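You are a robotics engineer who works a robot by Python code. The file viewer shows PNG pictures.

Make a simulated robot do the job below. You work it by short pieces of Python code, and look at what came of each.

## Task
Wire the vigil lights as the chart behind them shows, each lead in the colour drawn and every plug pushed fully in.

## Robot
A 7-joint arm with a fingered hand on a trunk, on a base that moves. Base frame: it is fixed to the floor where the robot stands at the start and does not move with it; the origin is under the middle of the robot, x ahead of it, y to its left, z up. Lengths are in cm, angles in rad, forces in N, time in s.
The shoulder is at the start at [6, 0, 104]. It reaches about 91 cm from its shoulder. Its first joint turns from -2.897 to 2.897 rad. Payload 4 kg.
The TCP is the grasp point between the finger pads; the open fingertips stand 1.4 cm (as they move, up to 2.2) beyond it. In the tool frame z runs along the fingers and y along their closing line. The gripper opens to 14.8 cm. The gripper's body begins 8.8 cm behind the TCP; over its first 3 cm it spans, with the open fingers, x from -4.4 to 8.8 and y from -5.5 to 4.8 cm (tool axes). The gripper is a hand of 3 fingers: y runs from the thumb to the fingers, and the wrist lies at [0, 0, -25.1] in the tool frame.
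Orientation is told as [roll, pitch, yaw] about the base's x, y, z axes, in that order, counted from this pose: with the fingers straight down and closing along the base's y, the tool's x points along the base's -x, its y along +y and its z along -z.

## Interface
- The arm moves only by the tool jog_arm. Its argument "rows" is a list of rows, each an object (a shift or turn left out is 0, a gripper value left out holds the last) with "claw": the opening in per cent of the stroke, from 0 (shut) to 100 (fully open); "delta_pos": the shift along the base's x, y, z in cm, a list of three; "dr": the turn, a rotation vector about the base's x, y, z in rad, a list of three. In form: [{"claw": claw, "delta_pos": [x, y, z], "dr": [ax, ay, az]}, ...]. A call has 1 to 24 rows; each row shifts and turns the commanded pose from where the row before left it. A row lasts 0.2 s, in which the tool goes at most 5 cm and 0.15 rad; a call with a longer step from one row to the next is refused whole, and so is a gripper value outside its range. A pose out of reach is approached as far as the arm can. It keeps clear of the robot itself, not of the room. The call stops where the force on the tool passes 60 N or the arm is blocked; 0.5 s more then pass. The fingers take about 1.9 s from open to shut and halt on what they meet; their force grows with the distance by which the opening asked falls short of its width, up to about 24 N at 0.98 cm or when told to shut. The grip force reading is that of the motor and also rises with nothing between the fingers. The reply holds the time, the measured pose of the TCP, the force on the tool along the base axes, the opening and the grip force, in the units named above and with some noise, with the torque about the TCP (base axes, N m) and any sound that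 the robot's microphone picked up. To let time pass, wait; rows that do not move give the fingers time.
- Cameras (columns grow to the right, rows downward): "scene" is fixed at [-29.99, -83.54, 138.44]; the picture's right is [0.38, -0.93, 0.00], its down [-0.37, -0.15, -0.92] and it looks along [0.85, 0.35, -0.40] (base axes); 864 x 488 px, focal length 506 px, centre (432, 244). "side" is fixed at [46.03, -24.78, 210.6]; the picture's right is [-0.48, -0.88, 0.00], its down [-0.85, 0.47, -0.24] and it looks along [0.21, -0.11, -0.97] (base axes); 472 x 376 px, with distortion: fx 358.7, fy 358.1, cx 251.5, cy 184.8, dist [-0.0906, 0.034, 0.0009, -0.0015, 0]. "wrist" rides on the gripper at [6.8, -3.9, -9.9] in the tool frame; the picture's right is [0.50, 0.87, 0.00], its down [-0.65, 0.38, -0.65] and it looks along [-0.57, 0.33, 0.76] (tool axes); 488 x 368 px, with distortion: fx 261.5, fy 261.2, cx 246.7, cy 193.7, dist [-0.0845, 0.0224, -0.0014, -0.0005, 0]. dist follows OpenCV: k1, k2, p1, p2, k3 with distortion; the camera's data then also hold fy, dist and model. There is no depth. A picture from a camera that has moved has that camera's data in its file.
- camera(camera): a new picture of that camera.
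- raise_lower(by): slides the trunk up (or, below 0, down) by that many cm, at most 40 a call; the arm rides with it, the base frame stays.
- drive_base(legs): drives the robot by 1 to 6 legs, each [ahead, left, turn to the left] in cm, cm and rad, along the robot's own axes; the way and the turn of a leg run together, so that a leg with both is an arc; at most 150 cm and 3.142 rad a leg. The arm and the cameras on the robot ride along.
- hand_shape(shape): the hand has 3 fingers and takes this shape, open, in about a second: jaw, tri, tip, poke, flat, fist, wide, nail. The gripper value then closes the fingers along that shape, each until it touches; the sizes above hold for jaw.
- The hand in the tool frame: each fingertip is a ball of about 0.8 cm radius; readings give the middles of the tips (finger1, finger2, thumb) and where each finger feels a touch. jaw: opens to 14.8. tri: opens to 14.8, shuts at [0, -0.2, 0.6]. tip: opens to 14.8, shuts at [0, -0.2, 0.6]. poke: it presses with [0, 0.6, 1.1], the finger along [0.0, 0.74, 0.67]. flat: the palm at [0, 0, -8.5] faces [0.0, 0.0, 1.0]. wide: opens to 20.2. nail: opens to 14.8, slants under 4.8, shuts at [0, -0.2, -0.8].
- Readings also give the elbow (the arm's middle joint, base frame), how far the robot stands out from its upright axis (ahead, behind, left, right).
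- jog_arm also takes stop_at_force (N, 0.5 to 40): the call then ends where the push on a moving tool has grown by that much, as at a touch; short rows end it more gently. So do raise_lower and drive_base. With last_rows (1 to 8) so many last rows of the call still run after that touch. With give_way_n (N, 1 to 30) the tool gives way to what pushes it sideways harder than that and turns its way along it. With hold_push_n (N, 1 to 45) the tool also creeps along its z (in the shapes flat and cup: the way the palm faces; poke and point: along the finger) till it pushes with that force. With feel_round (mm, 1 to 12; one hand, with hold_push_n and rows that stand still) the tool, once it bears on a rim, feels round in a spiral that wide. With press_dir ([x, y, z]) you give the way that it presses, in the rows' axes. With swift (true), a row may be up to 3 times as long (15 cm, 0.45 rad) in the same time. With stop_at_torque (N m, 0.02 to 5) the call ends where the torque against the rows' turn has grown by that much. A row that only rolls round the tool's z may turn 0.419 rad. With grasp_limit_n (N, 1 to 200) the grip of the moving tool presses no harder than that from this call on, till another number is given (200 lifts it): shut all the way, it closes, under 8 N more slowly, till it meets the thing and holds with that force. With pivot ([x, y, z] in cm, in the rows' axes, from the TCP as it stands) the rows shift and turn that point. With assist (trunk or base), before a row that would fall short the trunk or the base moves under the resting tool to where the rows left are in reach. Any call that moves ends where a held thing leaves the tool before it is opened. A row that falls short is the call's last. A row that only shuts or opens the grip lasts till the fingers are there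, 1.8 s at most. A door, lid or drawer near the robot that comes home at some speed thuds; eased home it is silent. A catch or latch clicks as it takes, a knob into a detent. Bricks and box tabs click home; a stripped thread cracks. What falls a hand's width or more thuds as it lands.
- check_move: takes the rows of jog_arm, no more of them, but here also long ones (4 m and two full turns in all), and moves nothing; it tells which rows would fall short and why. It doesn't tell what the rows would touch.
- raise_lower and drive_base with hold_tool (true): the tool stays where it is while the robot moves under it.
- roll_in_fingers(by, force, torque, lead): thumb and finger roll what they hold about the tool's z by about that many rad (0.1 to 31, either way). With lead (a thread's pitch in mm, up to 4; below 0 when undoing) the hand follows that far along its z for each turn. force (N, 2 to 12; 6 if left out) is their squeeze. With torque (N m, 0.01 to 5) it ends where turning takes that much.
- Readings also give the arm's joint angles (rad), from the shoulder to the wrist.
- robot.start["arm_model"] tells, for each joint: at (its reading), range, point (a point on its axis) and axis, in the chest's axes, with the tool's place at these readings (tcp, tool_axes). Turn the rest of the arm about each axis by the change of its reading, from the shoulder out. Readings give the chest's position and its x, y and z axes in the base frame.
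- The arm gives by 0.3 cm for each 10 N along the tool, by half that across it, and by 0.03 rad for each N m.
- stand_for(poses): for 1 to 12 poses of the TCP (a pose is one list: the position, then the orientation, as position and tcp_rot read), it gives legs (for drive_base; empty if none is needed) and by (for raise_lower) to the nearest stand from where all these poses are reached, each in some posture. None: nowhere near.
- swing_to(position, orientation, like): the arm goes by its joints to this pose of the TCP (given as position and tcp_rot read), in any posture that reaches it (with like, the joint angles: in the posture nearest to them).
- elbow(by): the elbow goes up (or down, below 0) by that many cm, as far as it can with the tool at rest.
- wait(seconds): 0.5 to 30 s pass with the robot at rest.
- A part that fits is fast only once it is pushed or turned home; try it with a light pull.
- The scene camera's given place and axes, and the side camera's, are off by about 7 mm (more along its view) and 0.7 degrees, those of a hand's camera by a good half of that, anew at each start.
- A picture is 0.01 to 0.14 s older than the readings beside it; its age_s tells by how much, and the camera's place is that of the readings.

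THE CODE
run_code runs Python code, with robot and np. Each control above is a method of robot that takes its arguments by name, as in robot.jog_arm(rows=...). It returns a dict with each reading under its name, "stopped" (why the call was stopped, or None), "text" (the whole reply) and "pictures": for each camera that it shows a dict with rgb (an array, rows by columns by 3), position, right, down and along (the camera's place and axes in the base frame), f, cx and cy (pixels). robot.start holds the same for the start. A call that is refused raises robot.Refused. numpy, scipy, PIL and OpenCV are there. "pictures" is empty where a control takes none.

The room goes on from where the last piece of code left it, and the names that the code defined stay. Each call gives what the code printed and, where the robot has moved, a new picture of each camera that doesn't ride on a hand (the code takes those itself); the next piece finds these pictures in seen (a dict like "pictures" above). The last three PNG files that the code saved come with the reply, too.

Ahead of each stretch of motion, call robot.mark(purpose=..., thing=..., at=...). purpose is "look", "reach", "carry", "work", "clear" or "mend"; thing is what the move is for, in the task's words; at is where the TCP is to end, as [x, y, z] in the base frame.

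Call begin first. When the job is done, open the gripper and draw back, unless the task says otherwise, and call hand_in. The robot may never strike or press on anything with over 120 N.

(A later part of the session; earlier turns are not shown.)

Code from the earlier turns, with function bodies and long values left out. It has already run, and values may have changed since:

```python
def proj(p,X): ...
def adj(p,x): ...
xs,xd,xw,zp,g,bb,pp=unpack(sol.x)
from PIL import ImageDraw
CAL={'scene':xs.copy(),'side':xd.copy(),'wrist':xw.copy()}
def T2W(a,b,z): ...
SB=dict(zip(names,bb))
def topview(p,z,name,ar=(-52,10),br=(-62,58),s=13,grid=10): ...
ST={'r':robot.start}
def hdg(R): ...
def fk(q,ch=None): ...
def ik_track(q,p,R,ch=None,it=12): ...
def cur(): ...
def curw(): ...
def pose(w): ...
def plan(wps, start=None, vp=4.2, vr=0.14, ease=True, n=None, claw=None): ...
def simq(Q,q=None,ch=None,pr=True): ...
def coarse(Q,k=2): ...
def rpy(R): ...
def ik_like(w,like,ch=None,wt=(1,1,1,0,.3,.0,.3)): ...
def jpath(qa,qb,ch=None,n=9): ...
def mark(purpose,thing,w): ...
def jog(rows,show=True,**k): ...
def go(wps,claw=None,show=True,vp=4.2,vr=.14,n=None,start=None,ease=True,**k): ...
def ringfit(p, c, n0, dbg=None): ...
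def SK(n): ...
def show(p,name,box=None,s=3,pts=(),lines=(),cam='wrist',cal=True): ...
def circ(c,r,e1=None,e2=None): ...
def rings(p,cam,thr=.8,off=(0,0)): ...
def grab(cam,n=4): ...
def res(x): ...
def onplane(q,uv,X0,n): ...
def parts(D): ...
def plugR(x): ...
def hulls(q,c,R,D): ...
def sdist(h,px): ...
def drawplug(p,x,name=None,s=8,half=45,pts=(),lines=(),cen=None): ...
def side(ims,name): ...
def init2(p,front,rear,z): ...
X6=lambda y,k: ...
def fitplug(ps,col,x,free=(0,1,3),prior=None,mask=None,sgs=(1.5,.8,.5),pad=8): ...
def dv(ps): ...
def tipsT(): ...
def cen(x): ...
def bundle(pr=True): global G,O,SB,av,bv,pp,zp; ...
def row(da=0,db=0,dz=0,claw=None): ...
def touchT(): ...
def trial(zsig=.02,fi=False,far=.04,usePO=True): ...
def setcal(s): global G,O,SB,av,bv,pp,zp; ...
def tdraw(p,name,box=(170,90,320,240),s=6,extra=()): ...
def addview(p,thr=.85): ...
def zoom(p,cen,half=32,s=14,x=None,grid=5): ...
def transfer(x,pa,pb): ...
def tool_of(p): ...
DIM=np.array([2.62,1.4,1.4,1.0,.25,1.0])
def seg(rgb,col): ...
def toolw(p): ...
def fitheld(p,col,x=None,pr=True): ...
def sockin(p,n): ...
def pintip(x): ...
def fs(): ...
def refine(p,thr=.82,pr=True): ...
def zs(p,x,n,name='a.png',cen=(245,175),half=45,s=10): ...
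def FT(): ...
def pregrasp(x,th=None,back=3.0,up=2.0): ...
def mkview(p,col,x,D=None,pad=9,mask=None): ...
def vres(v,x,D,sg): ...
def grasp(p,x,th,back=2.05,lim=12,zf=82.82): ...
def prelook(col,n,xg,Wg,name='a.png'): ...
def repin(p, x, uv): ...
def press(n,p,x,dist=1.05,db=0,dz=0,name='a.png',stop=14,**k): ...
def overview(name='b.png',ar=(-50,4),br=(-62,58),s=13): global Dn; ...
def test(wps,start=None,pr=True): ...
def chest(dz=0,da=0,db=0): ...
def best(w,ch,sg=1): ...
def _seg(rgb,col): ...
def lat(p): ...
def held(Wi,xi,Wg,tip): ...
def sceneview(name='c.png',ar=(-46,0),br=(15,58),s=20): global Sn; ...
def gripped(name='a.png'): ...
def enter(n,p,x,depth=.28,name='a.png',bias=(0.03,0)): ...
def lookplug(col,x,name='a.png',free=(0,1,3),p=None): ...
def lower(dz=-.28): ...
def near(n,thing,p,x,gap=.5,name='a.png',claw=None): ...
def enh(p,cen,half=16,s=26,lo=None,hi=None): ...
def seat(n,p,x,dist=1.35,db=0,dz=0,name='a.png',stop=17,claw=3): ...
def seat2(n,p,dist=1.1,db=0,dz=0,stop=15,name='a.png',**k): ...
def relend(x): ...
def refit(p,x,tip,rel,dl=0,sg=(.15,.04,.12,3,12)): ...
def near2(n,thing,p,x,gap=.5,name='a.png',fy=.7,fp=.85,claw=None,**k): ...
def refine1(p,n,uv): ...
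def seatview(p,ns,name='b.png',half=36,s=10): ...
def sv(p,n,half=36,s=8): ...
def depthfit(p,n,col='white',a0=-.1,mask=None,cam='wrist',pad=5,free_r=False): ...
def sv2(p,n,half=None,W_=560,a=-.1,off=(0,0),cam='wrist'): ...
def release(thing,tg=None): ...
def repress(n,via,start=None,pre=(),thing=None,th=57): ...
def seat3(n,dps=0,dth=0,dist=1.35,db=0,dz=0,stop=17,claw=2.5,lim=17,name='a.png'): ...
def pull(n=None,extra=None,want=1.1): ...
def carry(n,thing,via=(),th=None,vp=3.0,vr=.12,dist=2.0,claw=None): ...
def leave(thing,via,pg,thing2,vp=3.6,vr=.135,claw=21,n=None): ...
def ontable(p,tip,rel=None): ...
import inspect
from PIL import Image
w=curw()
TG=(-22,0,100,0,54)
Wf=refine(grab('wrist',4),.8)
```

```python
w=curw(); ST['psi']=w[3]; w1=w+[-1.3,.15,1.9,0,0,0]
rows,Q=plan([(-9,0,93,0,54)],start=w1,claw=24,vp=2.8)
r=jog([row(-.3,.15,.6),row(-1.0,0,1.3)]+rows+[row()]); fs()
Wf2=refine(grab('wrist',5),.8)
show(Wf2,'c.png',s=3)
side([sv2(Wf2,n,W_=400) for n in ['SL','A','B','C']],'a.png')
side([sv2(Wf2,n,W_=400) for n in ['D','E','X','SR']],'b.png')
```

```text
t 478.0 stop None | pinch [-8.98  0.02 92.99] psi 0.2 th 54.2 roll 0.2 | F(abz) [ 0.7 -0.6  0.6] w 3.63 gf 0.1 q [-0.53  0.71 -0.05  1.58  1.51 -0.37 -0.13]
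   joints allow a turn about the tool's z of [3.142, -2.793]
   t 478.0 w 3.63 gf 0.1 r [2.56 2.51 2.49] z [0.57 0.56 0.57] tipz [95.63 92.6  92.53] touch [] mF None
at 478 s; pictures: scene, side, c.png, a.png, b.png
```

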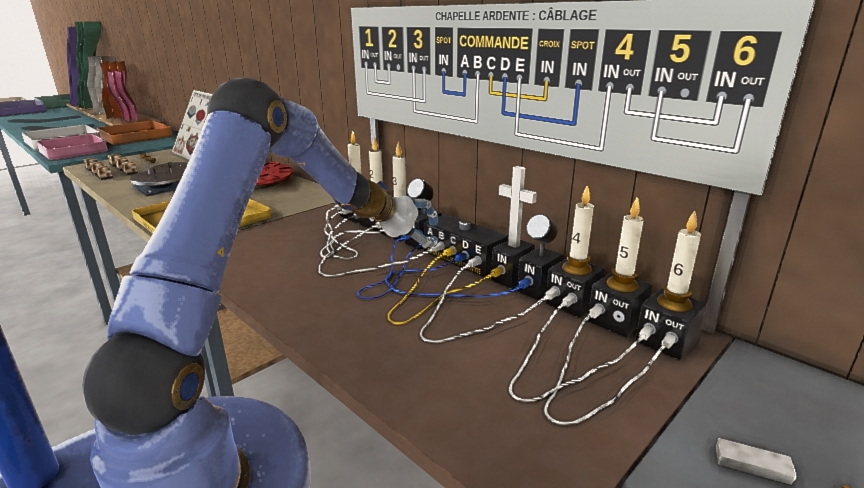

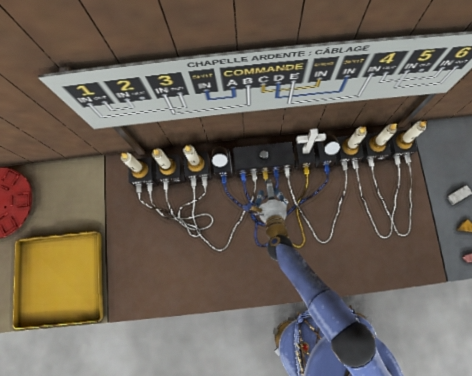

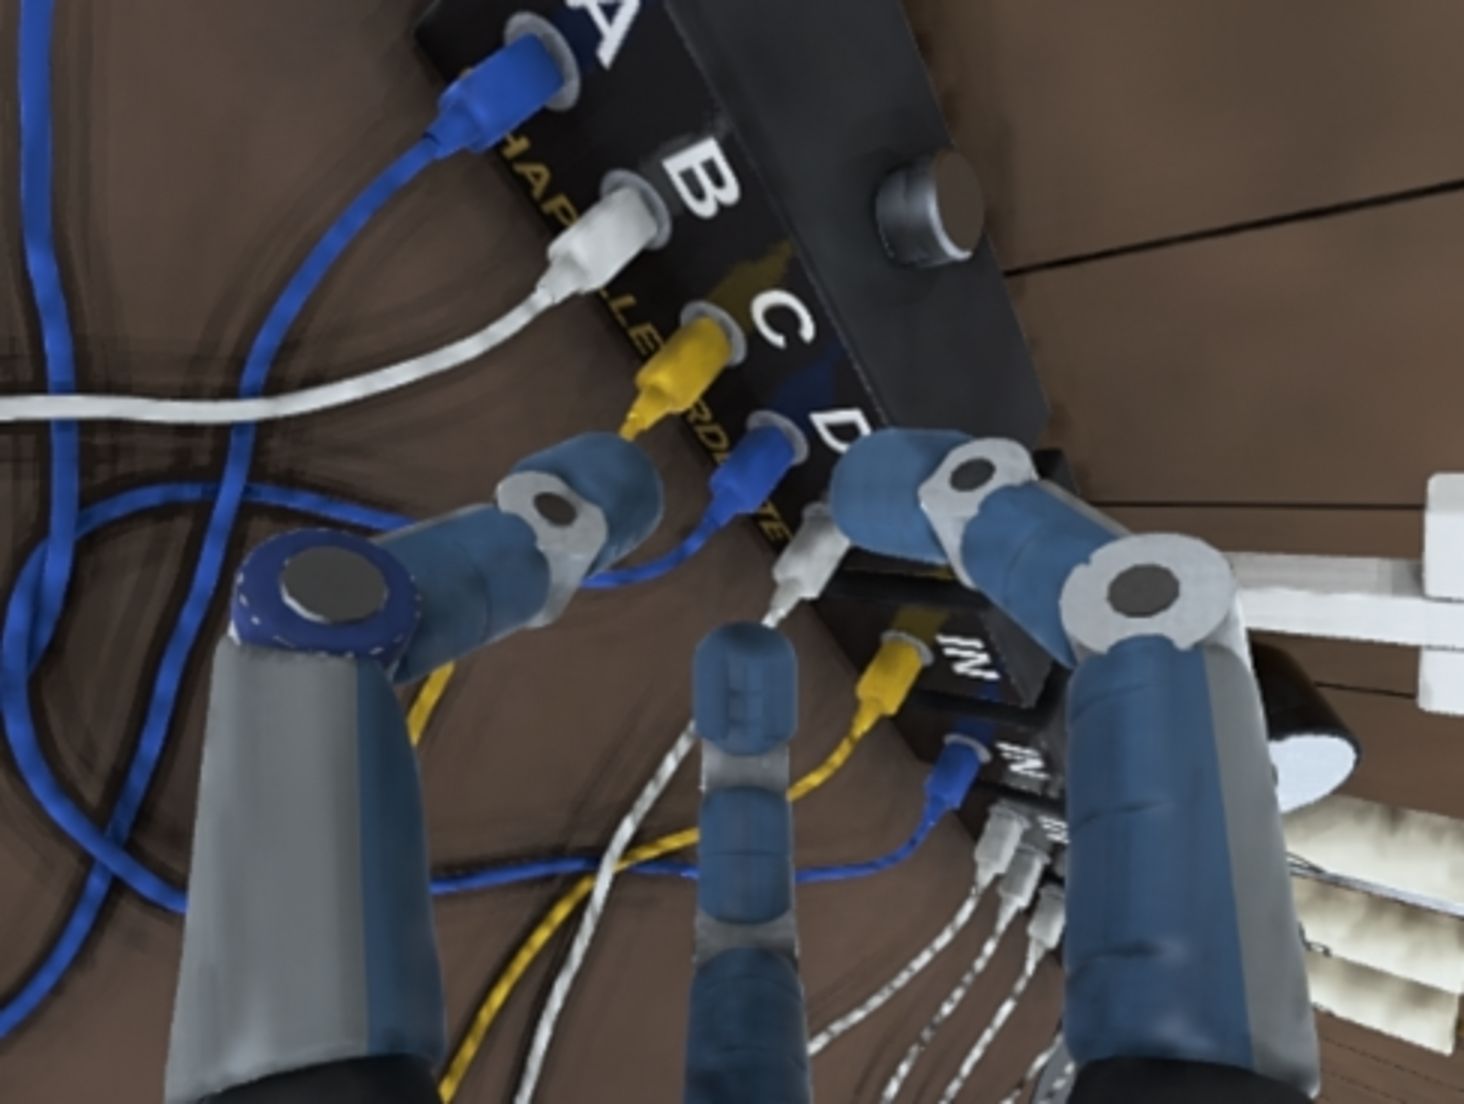

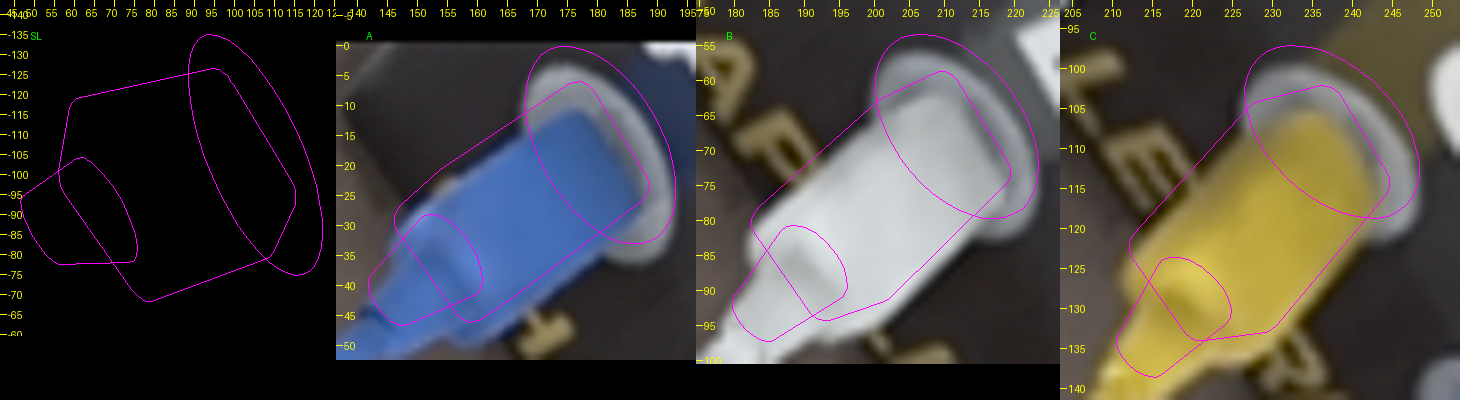

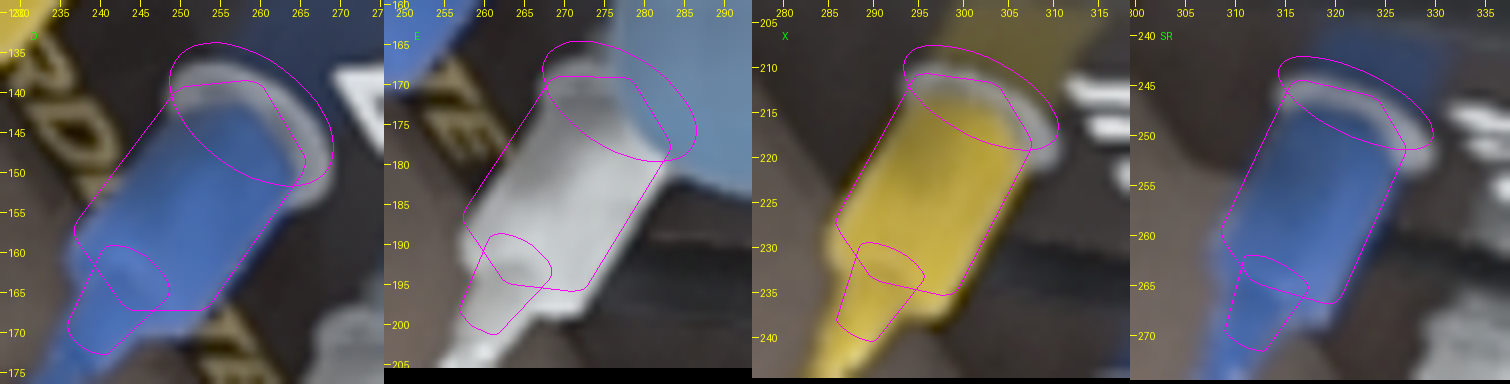

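```python
w=curw(); ST['psi']=w[3]; TG=(-27,-2,106,0,54); mark('clear','vigil lights',TG)
rows,Q=plan([TG],claw=100,vp=3.2); print(robot.check_move(rows=rows)['text'][:80])
r=jog(rows+[row()]); fs()
Wf3=grab('wrist',5); show(Wf3,'c.png',s=3)
overview('b.png',ar=(-48,8),br=(-60,54),s=14)
Sn=grab('scene',8)
Image.fromarray(Sn['rgb'].astype('uint8')[0:440,300:800]).resize((1750,1540),Image.BICUBIC).save('a.png')
```

```text
every row is in reach
fingertips at the last pose, as now bent (base frame): [[5
t 480.0 stop None | pinch [-27.02  -2.2  105.99] psi -0.2 th 54.0 roll -0.0 | F(abz) [-0.6 -0.5 -0.4] w 14.65 gf 0.1 q [-0.63  0.09  0.06  2.09  1.81 -0.56 -0.36]
   joints allow a turn about the tool's z of [3.316, -2.618]
   t 480.0 w 14.65 gf 0.1 r [8.19 8.19 8.2 ] z [0.56 0.56 0.54] tipz [113.19 103.28 103.31] touch [] mF None
at 480 s; pictures: scene, side, c.png, b.png, a.png
```

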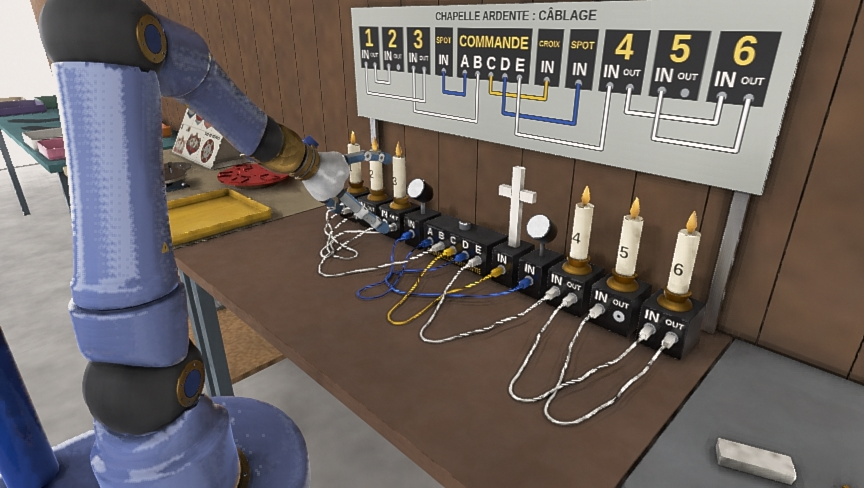

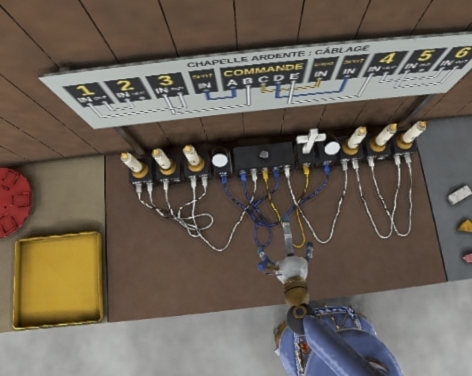

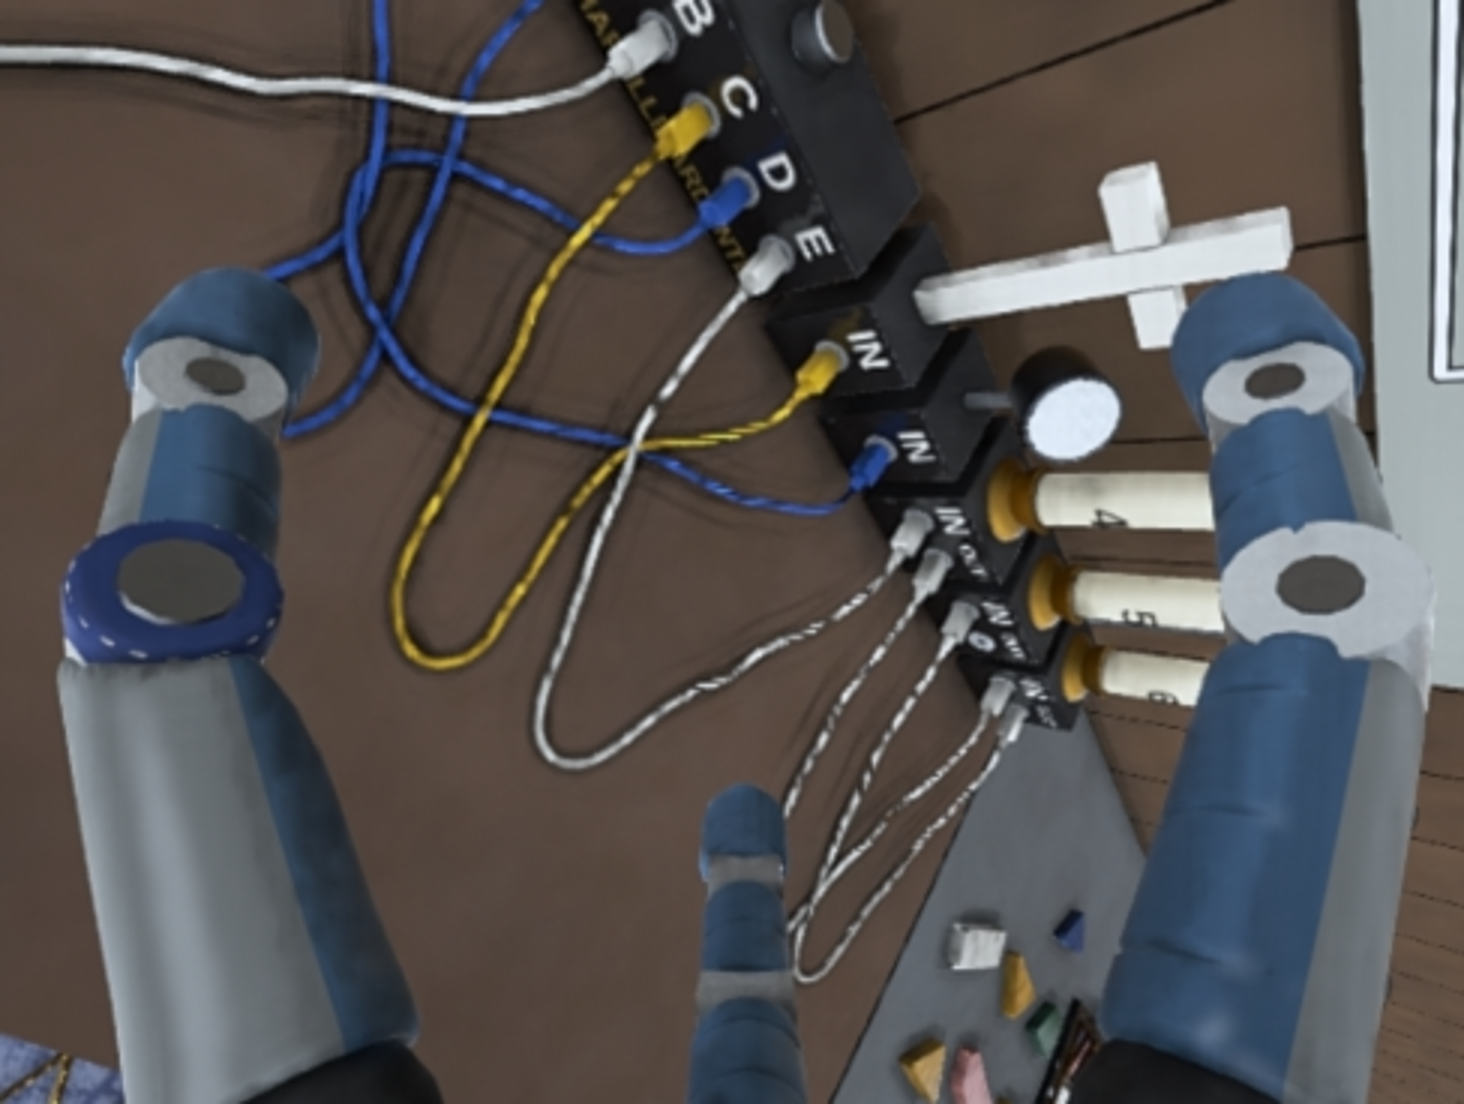

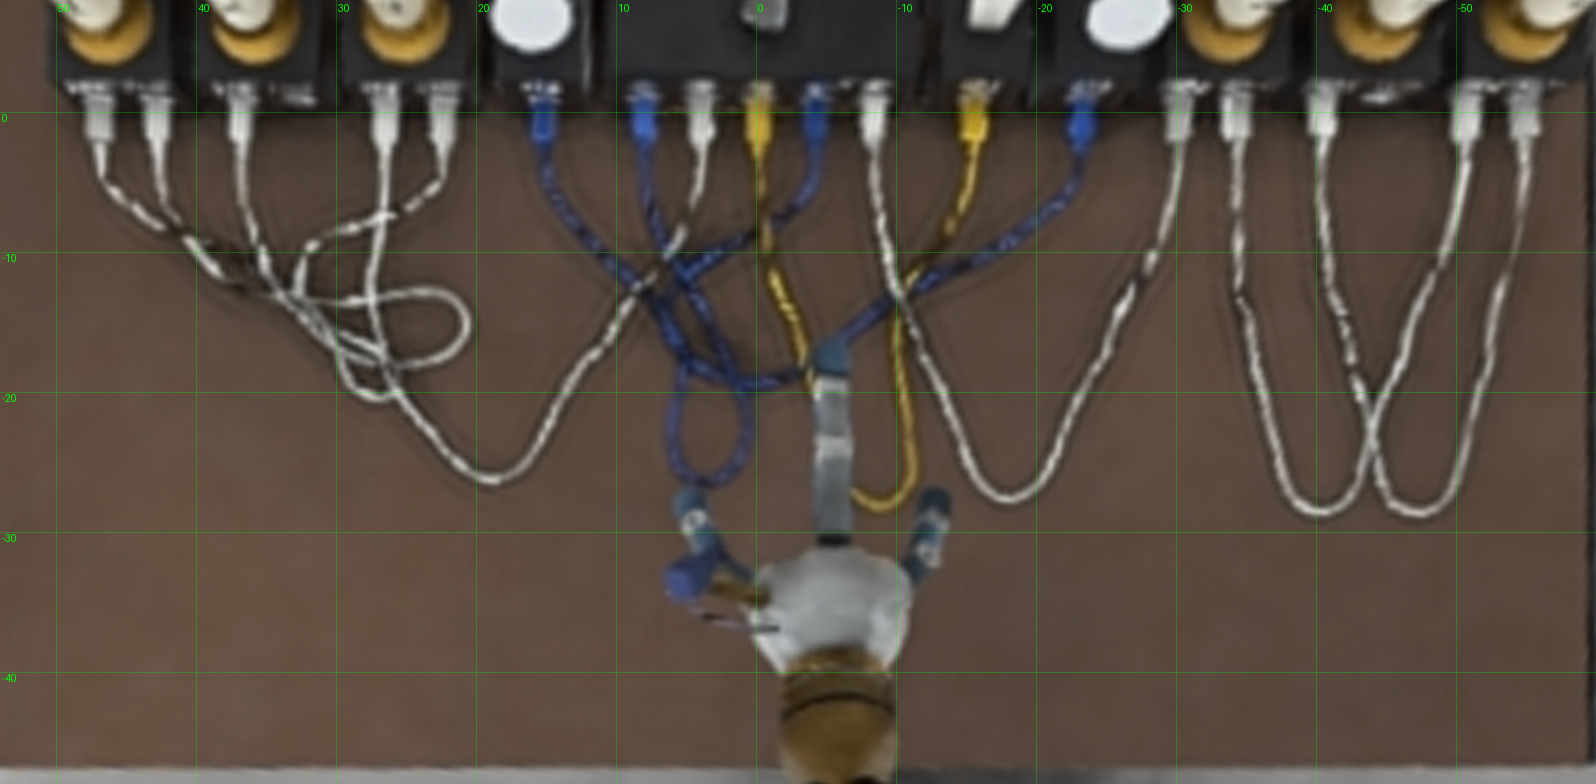

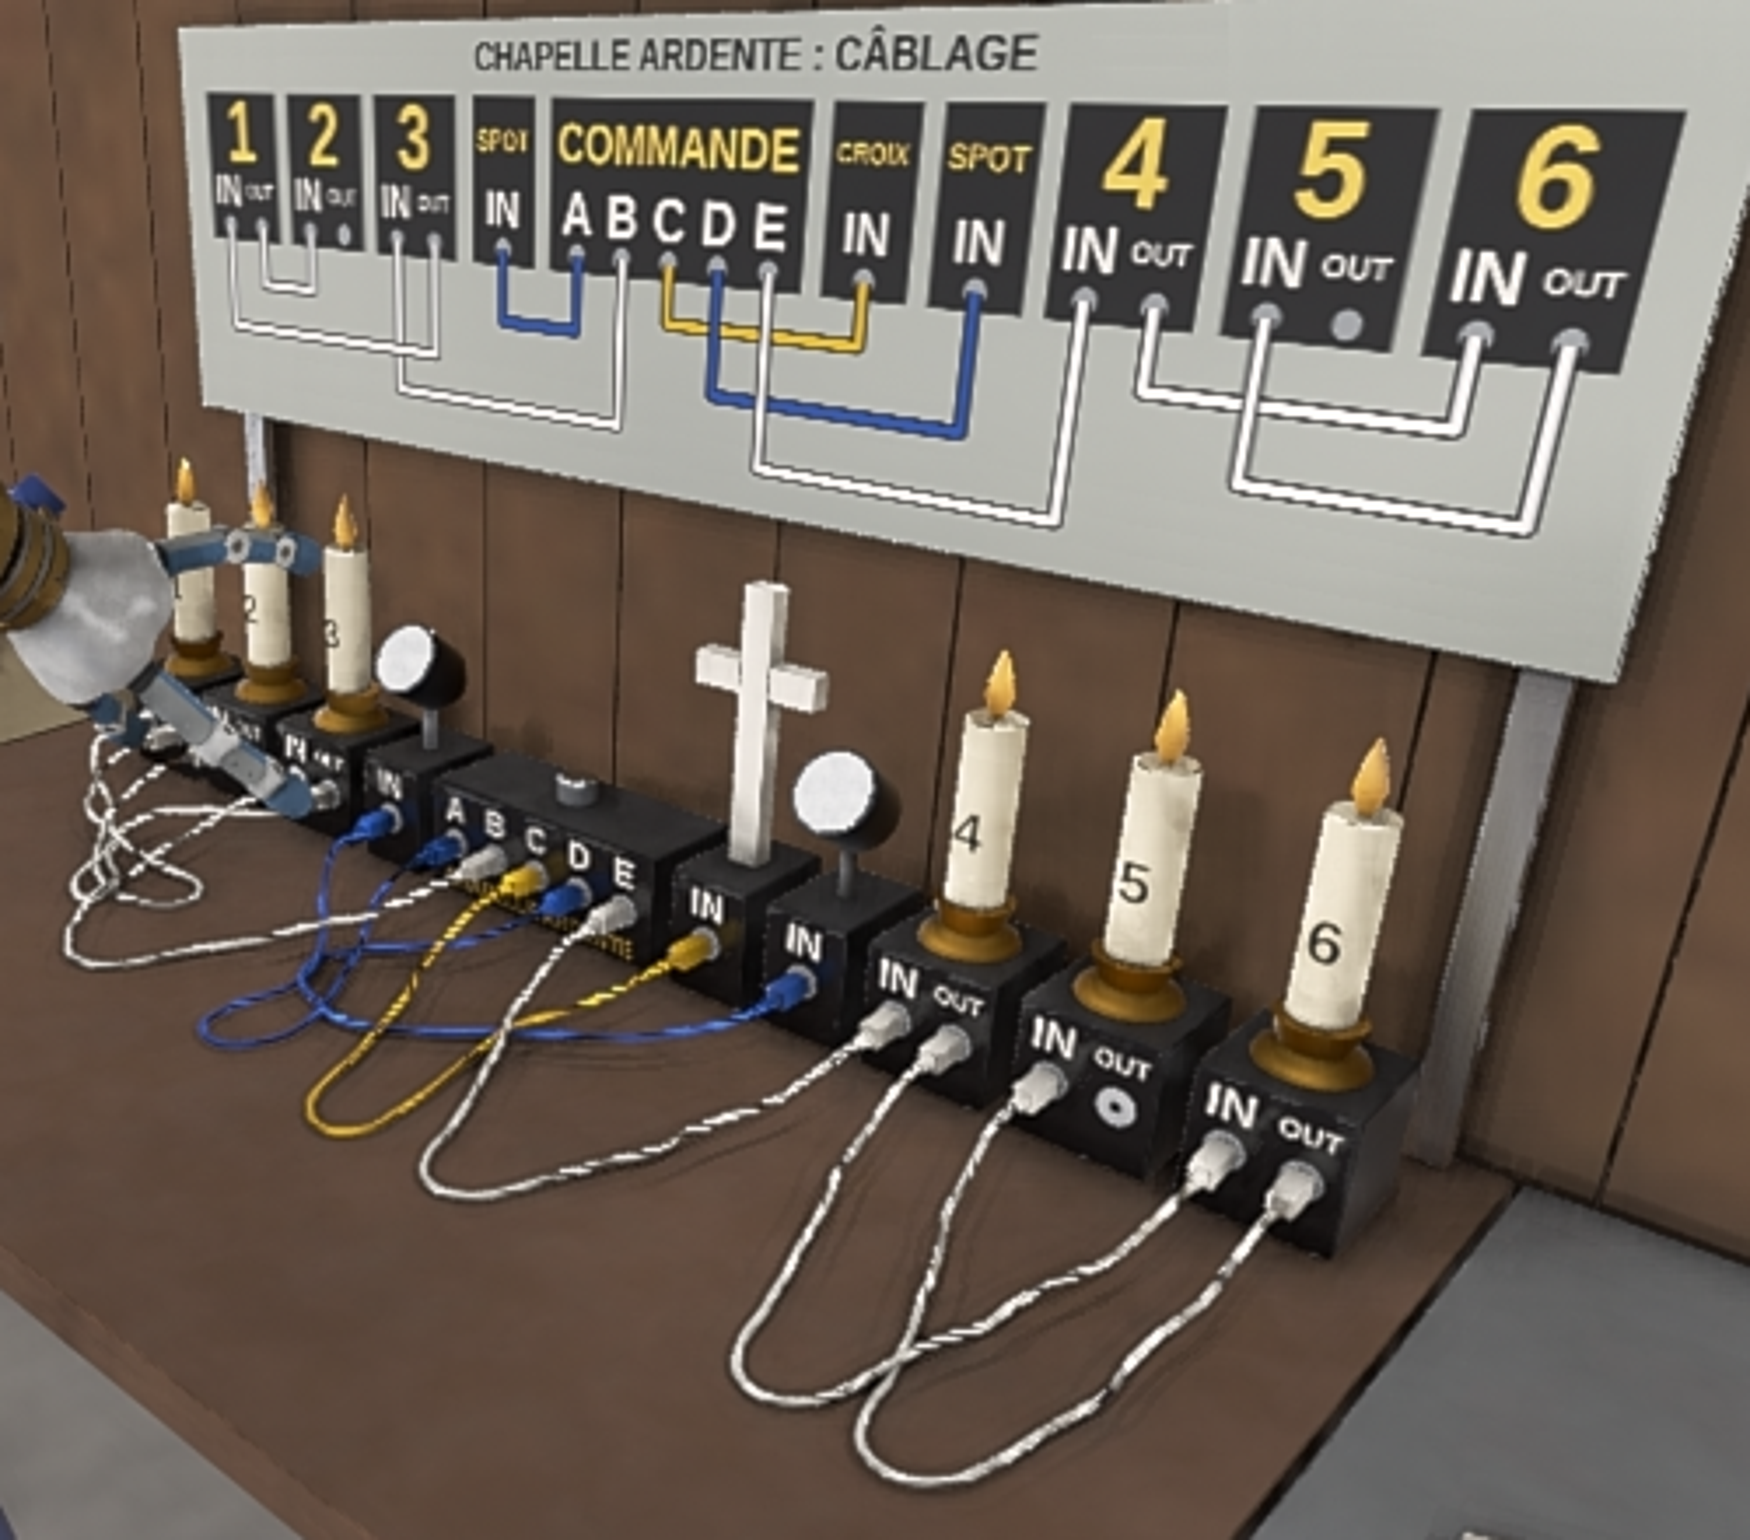

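```python
Dn=grab('side',12); q=adj(Dn,CAL['side'])
i1=topview(q,86.3,'t1.png',ar=(-7,3),br=(-4,50),s=30); i2=topview(q,86.3,'t2.png',ar=(-7,3),br=(-57,-3),s=30)
A=Image.open('t1.png'); B_=Image.open('t2.png'); im=Image.new('RGB',(max(A.width,B_.width),A.height+B_.height)); im.paste(A,(0,0)); im.paste(B_,(0,A.height)); im.save('a.png')
Sn=grab('scene',12)
side([sv2(Sn,n,W_=320,cam='scene') for n in ['4I','4O','5I','6I','6O']],'b.png')
side([sv2(Wf3,n,W_=320) for n in ['4I','4O','5I','6I','6O']],'c.png')
```

```text
at 480 s; pictures: a.png, b.png, c.png
```

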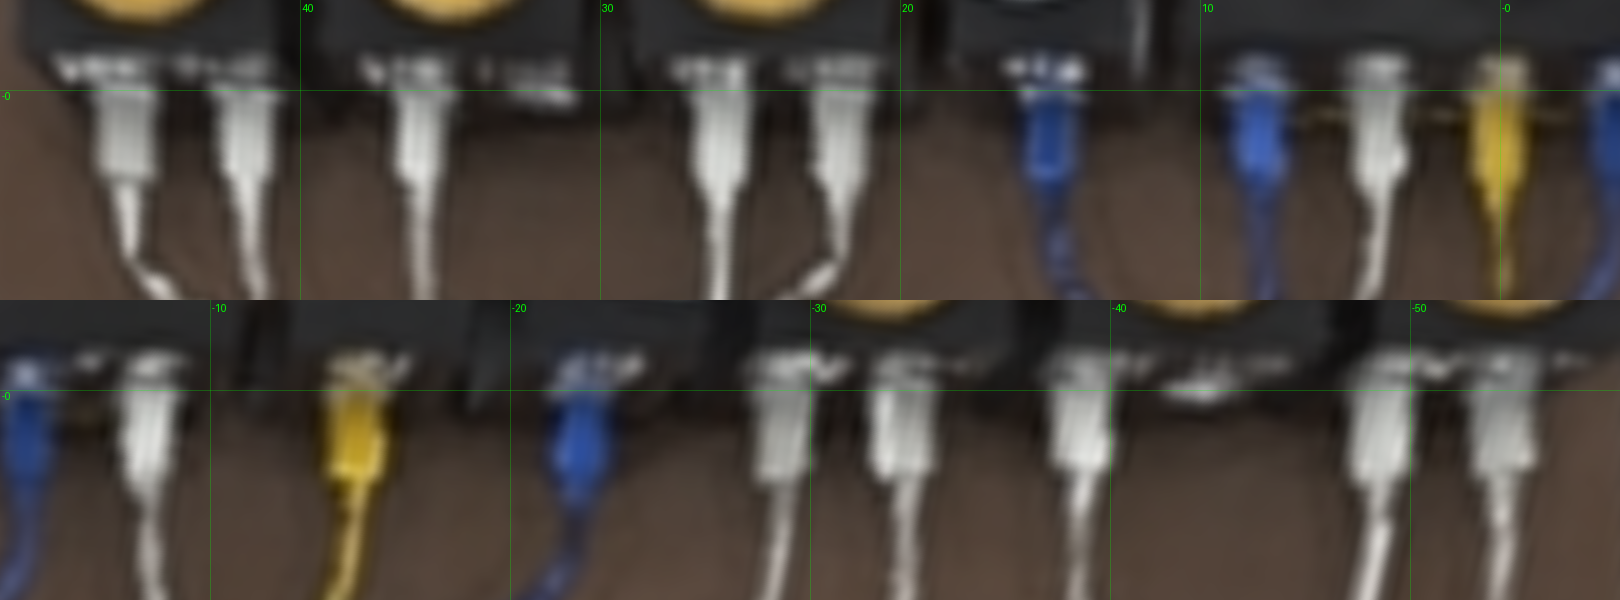

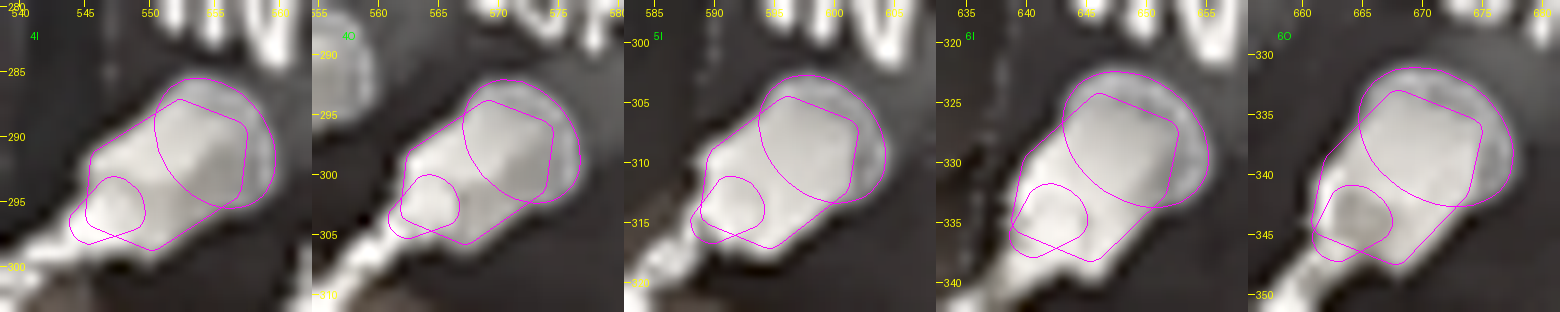

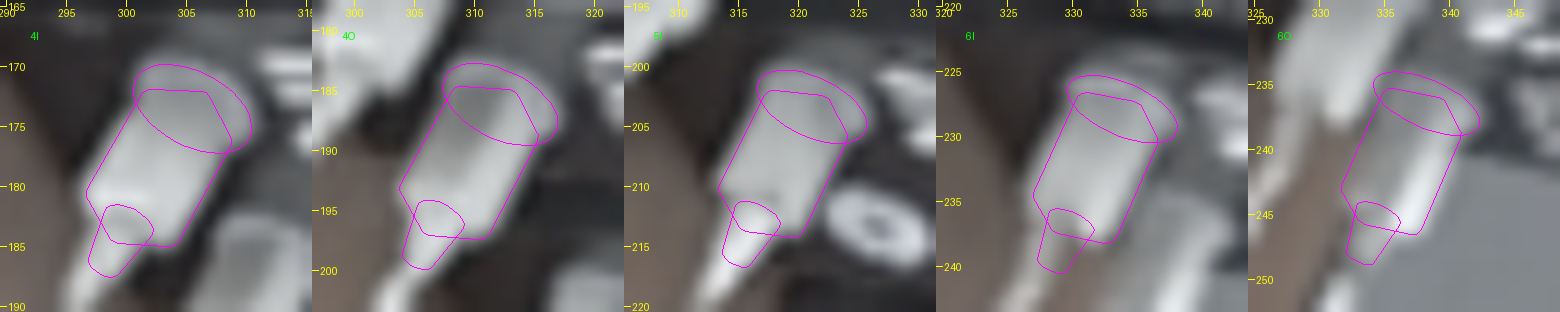

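```python
Wf3=grab('wrist',16); q=adj(Wf3,CAL['wrist'])
from scipy.ndimage import map_coordinates
import matplotlib
g=Wf3['rgb'].astype(float).mean(2)
S=90; tiles=[]
for n in ['E','4I','4O','5I','6I','6O']:
    aa=np.arange(1,-5,-1/S); bb=np.arange(1.5,-1.5,-1/S)
    A_,B2=np.meshgrid(aa,bb,indexing='ij'); P=np.array([T2W(a,SB[n]+b,86.3) for a,b in [(0,0),(1,0),(0,1)]])
    X=P[0]+A_.reshape(-1,1)*(P[1]-P[0])+B2.reshape(-1,1)*(P[2]-P[0]); uv=proj(q,X)
    t=map_coordinates(g,[uv[:,1],uv[:,0]],order=3).reshape(A_.shape); t=np.clip(t,0,255).astype('uint8'); im=Image.fromarray(t).convert('RGB'); d=ImageDraw.Draw(im)
    for a in (0,-2.5,-3): d.line([(0,(1-a)*S),(im.width,(1-a)*S)],fill=(255,0,255))
    d.text((5,5),n,fill='lime'); tiles.append(im)
side(tiles,'a.png')
```

```text
Traceback (most recent call last):
  File "code220", line 3, in <module>
    import matplotlib
ModuleNotFoundError: No module named 'matplotlib'
at 480 s; pictures: none, as the robot has not moved
```

```python
g=Wf3['rgb'].astype(float).mean(2)
S=90; tiles=[]
for n in ['E','4I','4O','5I','6I','6O']:
    aa=np.arange(1,-5,-1/S); bb=np.arange(1.5,-1.5,-1/S)
    A_,B2=np.meshgrid(aa,bb,indexing='ij'); P=np.array([T2W(a,SB[n]+b,86.0) for a,b in [(0,0),(1,0),(0,1)]])
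    X=P[0]+A_.reshape(-1,1)*(P[1]-P[0])+B2.reshape(-1,1)*(P[2]-P[0])*1.5; uv=proj(q,X)
    t=map_coordinates(g,[uv[:,1],uv[:,0]],order=3).reshape(A_.shape); t=np.clip(t,0,255).astype('uint8'); im=Image.fromarray(t).convert('RGB'); d=ImageDraw.Draw(im)
    for a in (0,-2.5,-3): d.line([(0,(1-a)*S),(im.width,(1-a)*S)],fill=(255,0,255))
    d.text((5,5),n,fill='lime'); tiles.append(im)
side(tiles,'a.png')
```

```text
at 480 s; pictures: a.png
```

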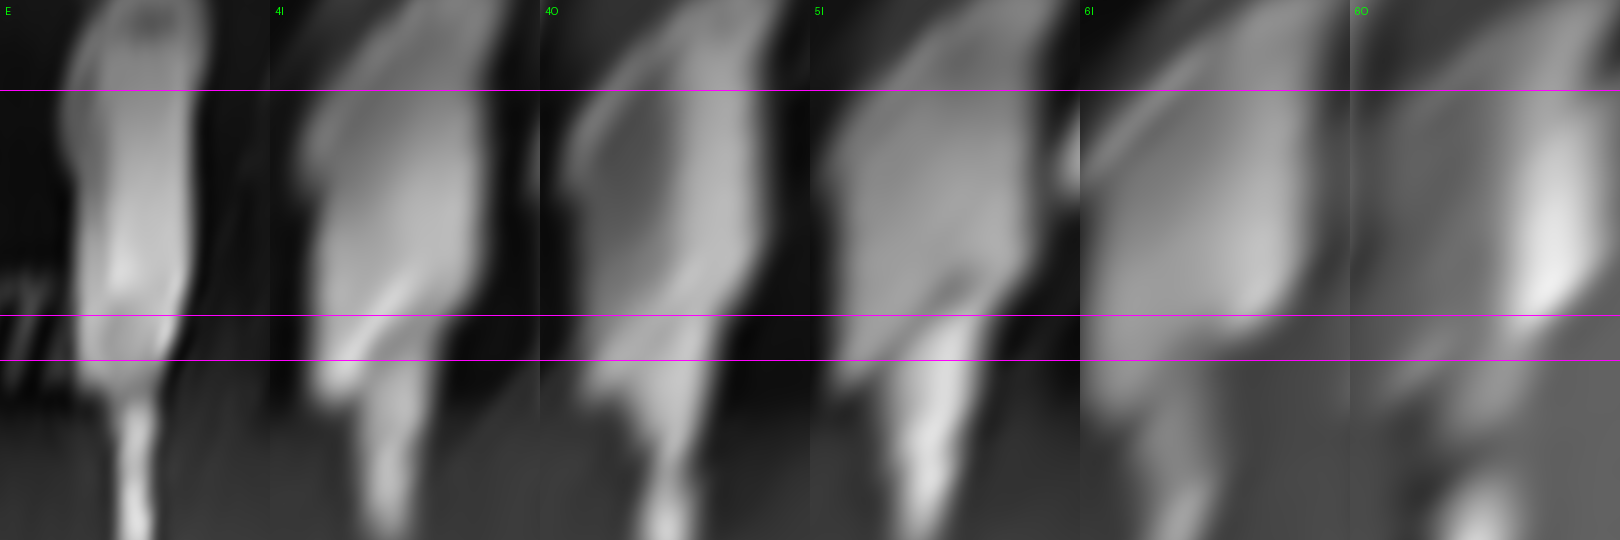

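```python
print(DIM)
for n in ['4I','4O','5I','6I','6O']:
    for p,c in ((Wf3,'wrist'),(Sn,'scene')):
        try:
            print(n,c,end=' '); o=depthfit(p,n,cam=c,pad=3); print(str(o)[:150])
        except Exception as e: print('err',e)
```

```text
[2.62 1.4  1.4  1.   0.25 1.  ]
4I wrist 4I front a -0.22 shift [ 0.2 -1. ] yaw/pitch/roll [-0.   0.  -9.7] R 1.108
<PIL.Image.Image image mode=RGB size=552x552 at 0x7F7D2B6172F0>
4I scene 4I front a -0.03 shift [0.3 0. ] yaw/pitch/roll [0.  0.  0.9] R 1.111
<PIL.Image.Image image mode=RGB size=550x550 at 0x7F7D2B617890>
4O wrist 4O front a -0.17 shift [-0.1 -0.7] yaw/pitch/roll [-0.  0. -8.] R 1.104
<PIL.Image.Image image mode=RGB size=552x552 at 0x7F7D2B616AD0>
4O scene 4O front a -0.46 shift [0.3 0. ] yaw/pitch/roll [ 0.   0.  -1.2] R 1.116
<PIL.Image.Image image mode=RGB size=552x552 at 0x7F7D2B6158B0>
5I wrist 5I front a 1.92 shift [-1.5  6.5] yaw/pitch/roll [-0.   0.  -5.3] R 1.129
<PIL.Image.Image image mode=RGB size=550x550 at 0x7F7D2B617F70>
5I scene 5I front a -0.37 shift [ 0.3 -0.2] yaw/pitch/roll [-0.  -0.  -2.3] R 1.107
<PIL.Image.Image image mode=RGB size=550x550 at 0x7F7D2B6172F0>
6I wrist 6I front a 2.72 shift [-3.3  6.7] yaw/pitch/roll [-0.   0.  -6.5] R 1.107
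<PIL.Image.Image image mode=RGB size=550x550 at 0x7F7D2B617890>
6I scene 6I front a 0.02 shift [0.3 0. ] yaw/pitch/roll [0.  0.  1.7] R 1.111
<PIL.Image.Image image mode=RGB size=552x552 at 0x7F7D2B616AD0>
6O wrist 6O front a 0.46 shift [-0.9  1.3] yaw/pitch/roll [ 0.  -0.  -8.6] R 1.122
<PIL.Image.Image image mode=RGB size=550x550 at 0x7F7D2B6158B0>
6O scene 6O front a -0.44 shift [ 0.5 -0. ] yaw/pitch/roll [ 0.  0. -0.] R 1.113
<PIL.Image.Image image mode=RGB size=552x552 at 0x7F7D2B617F70>
at 480 s; pictures: none, as the robot has not moved
```

Request:
hand_in()

```text
Handed in.
```

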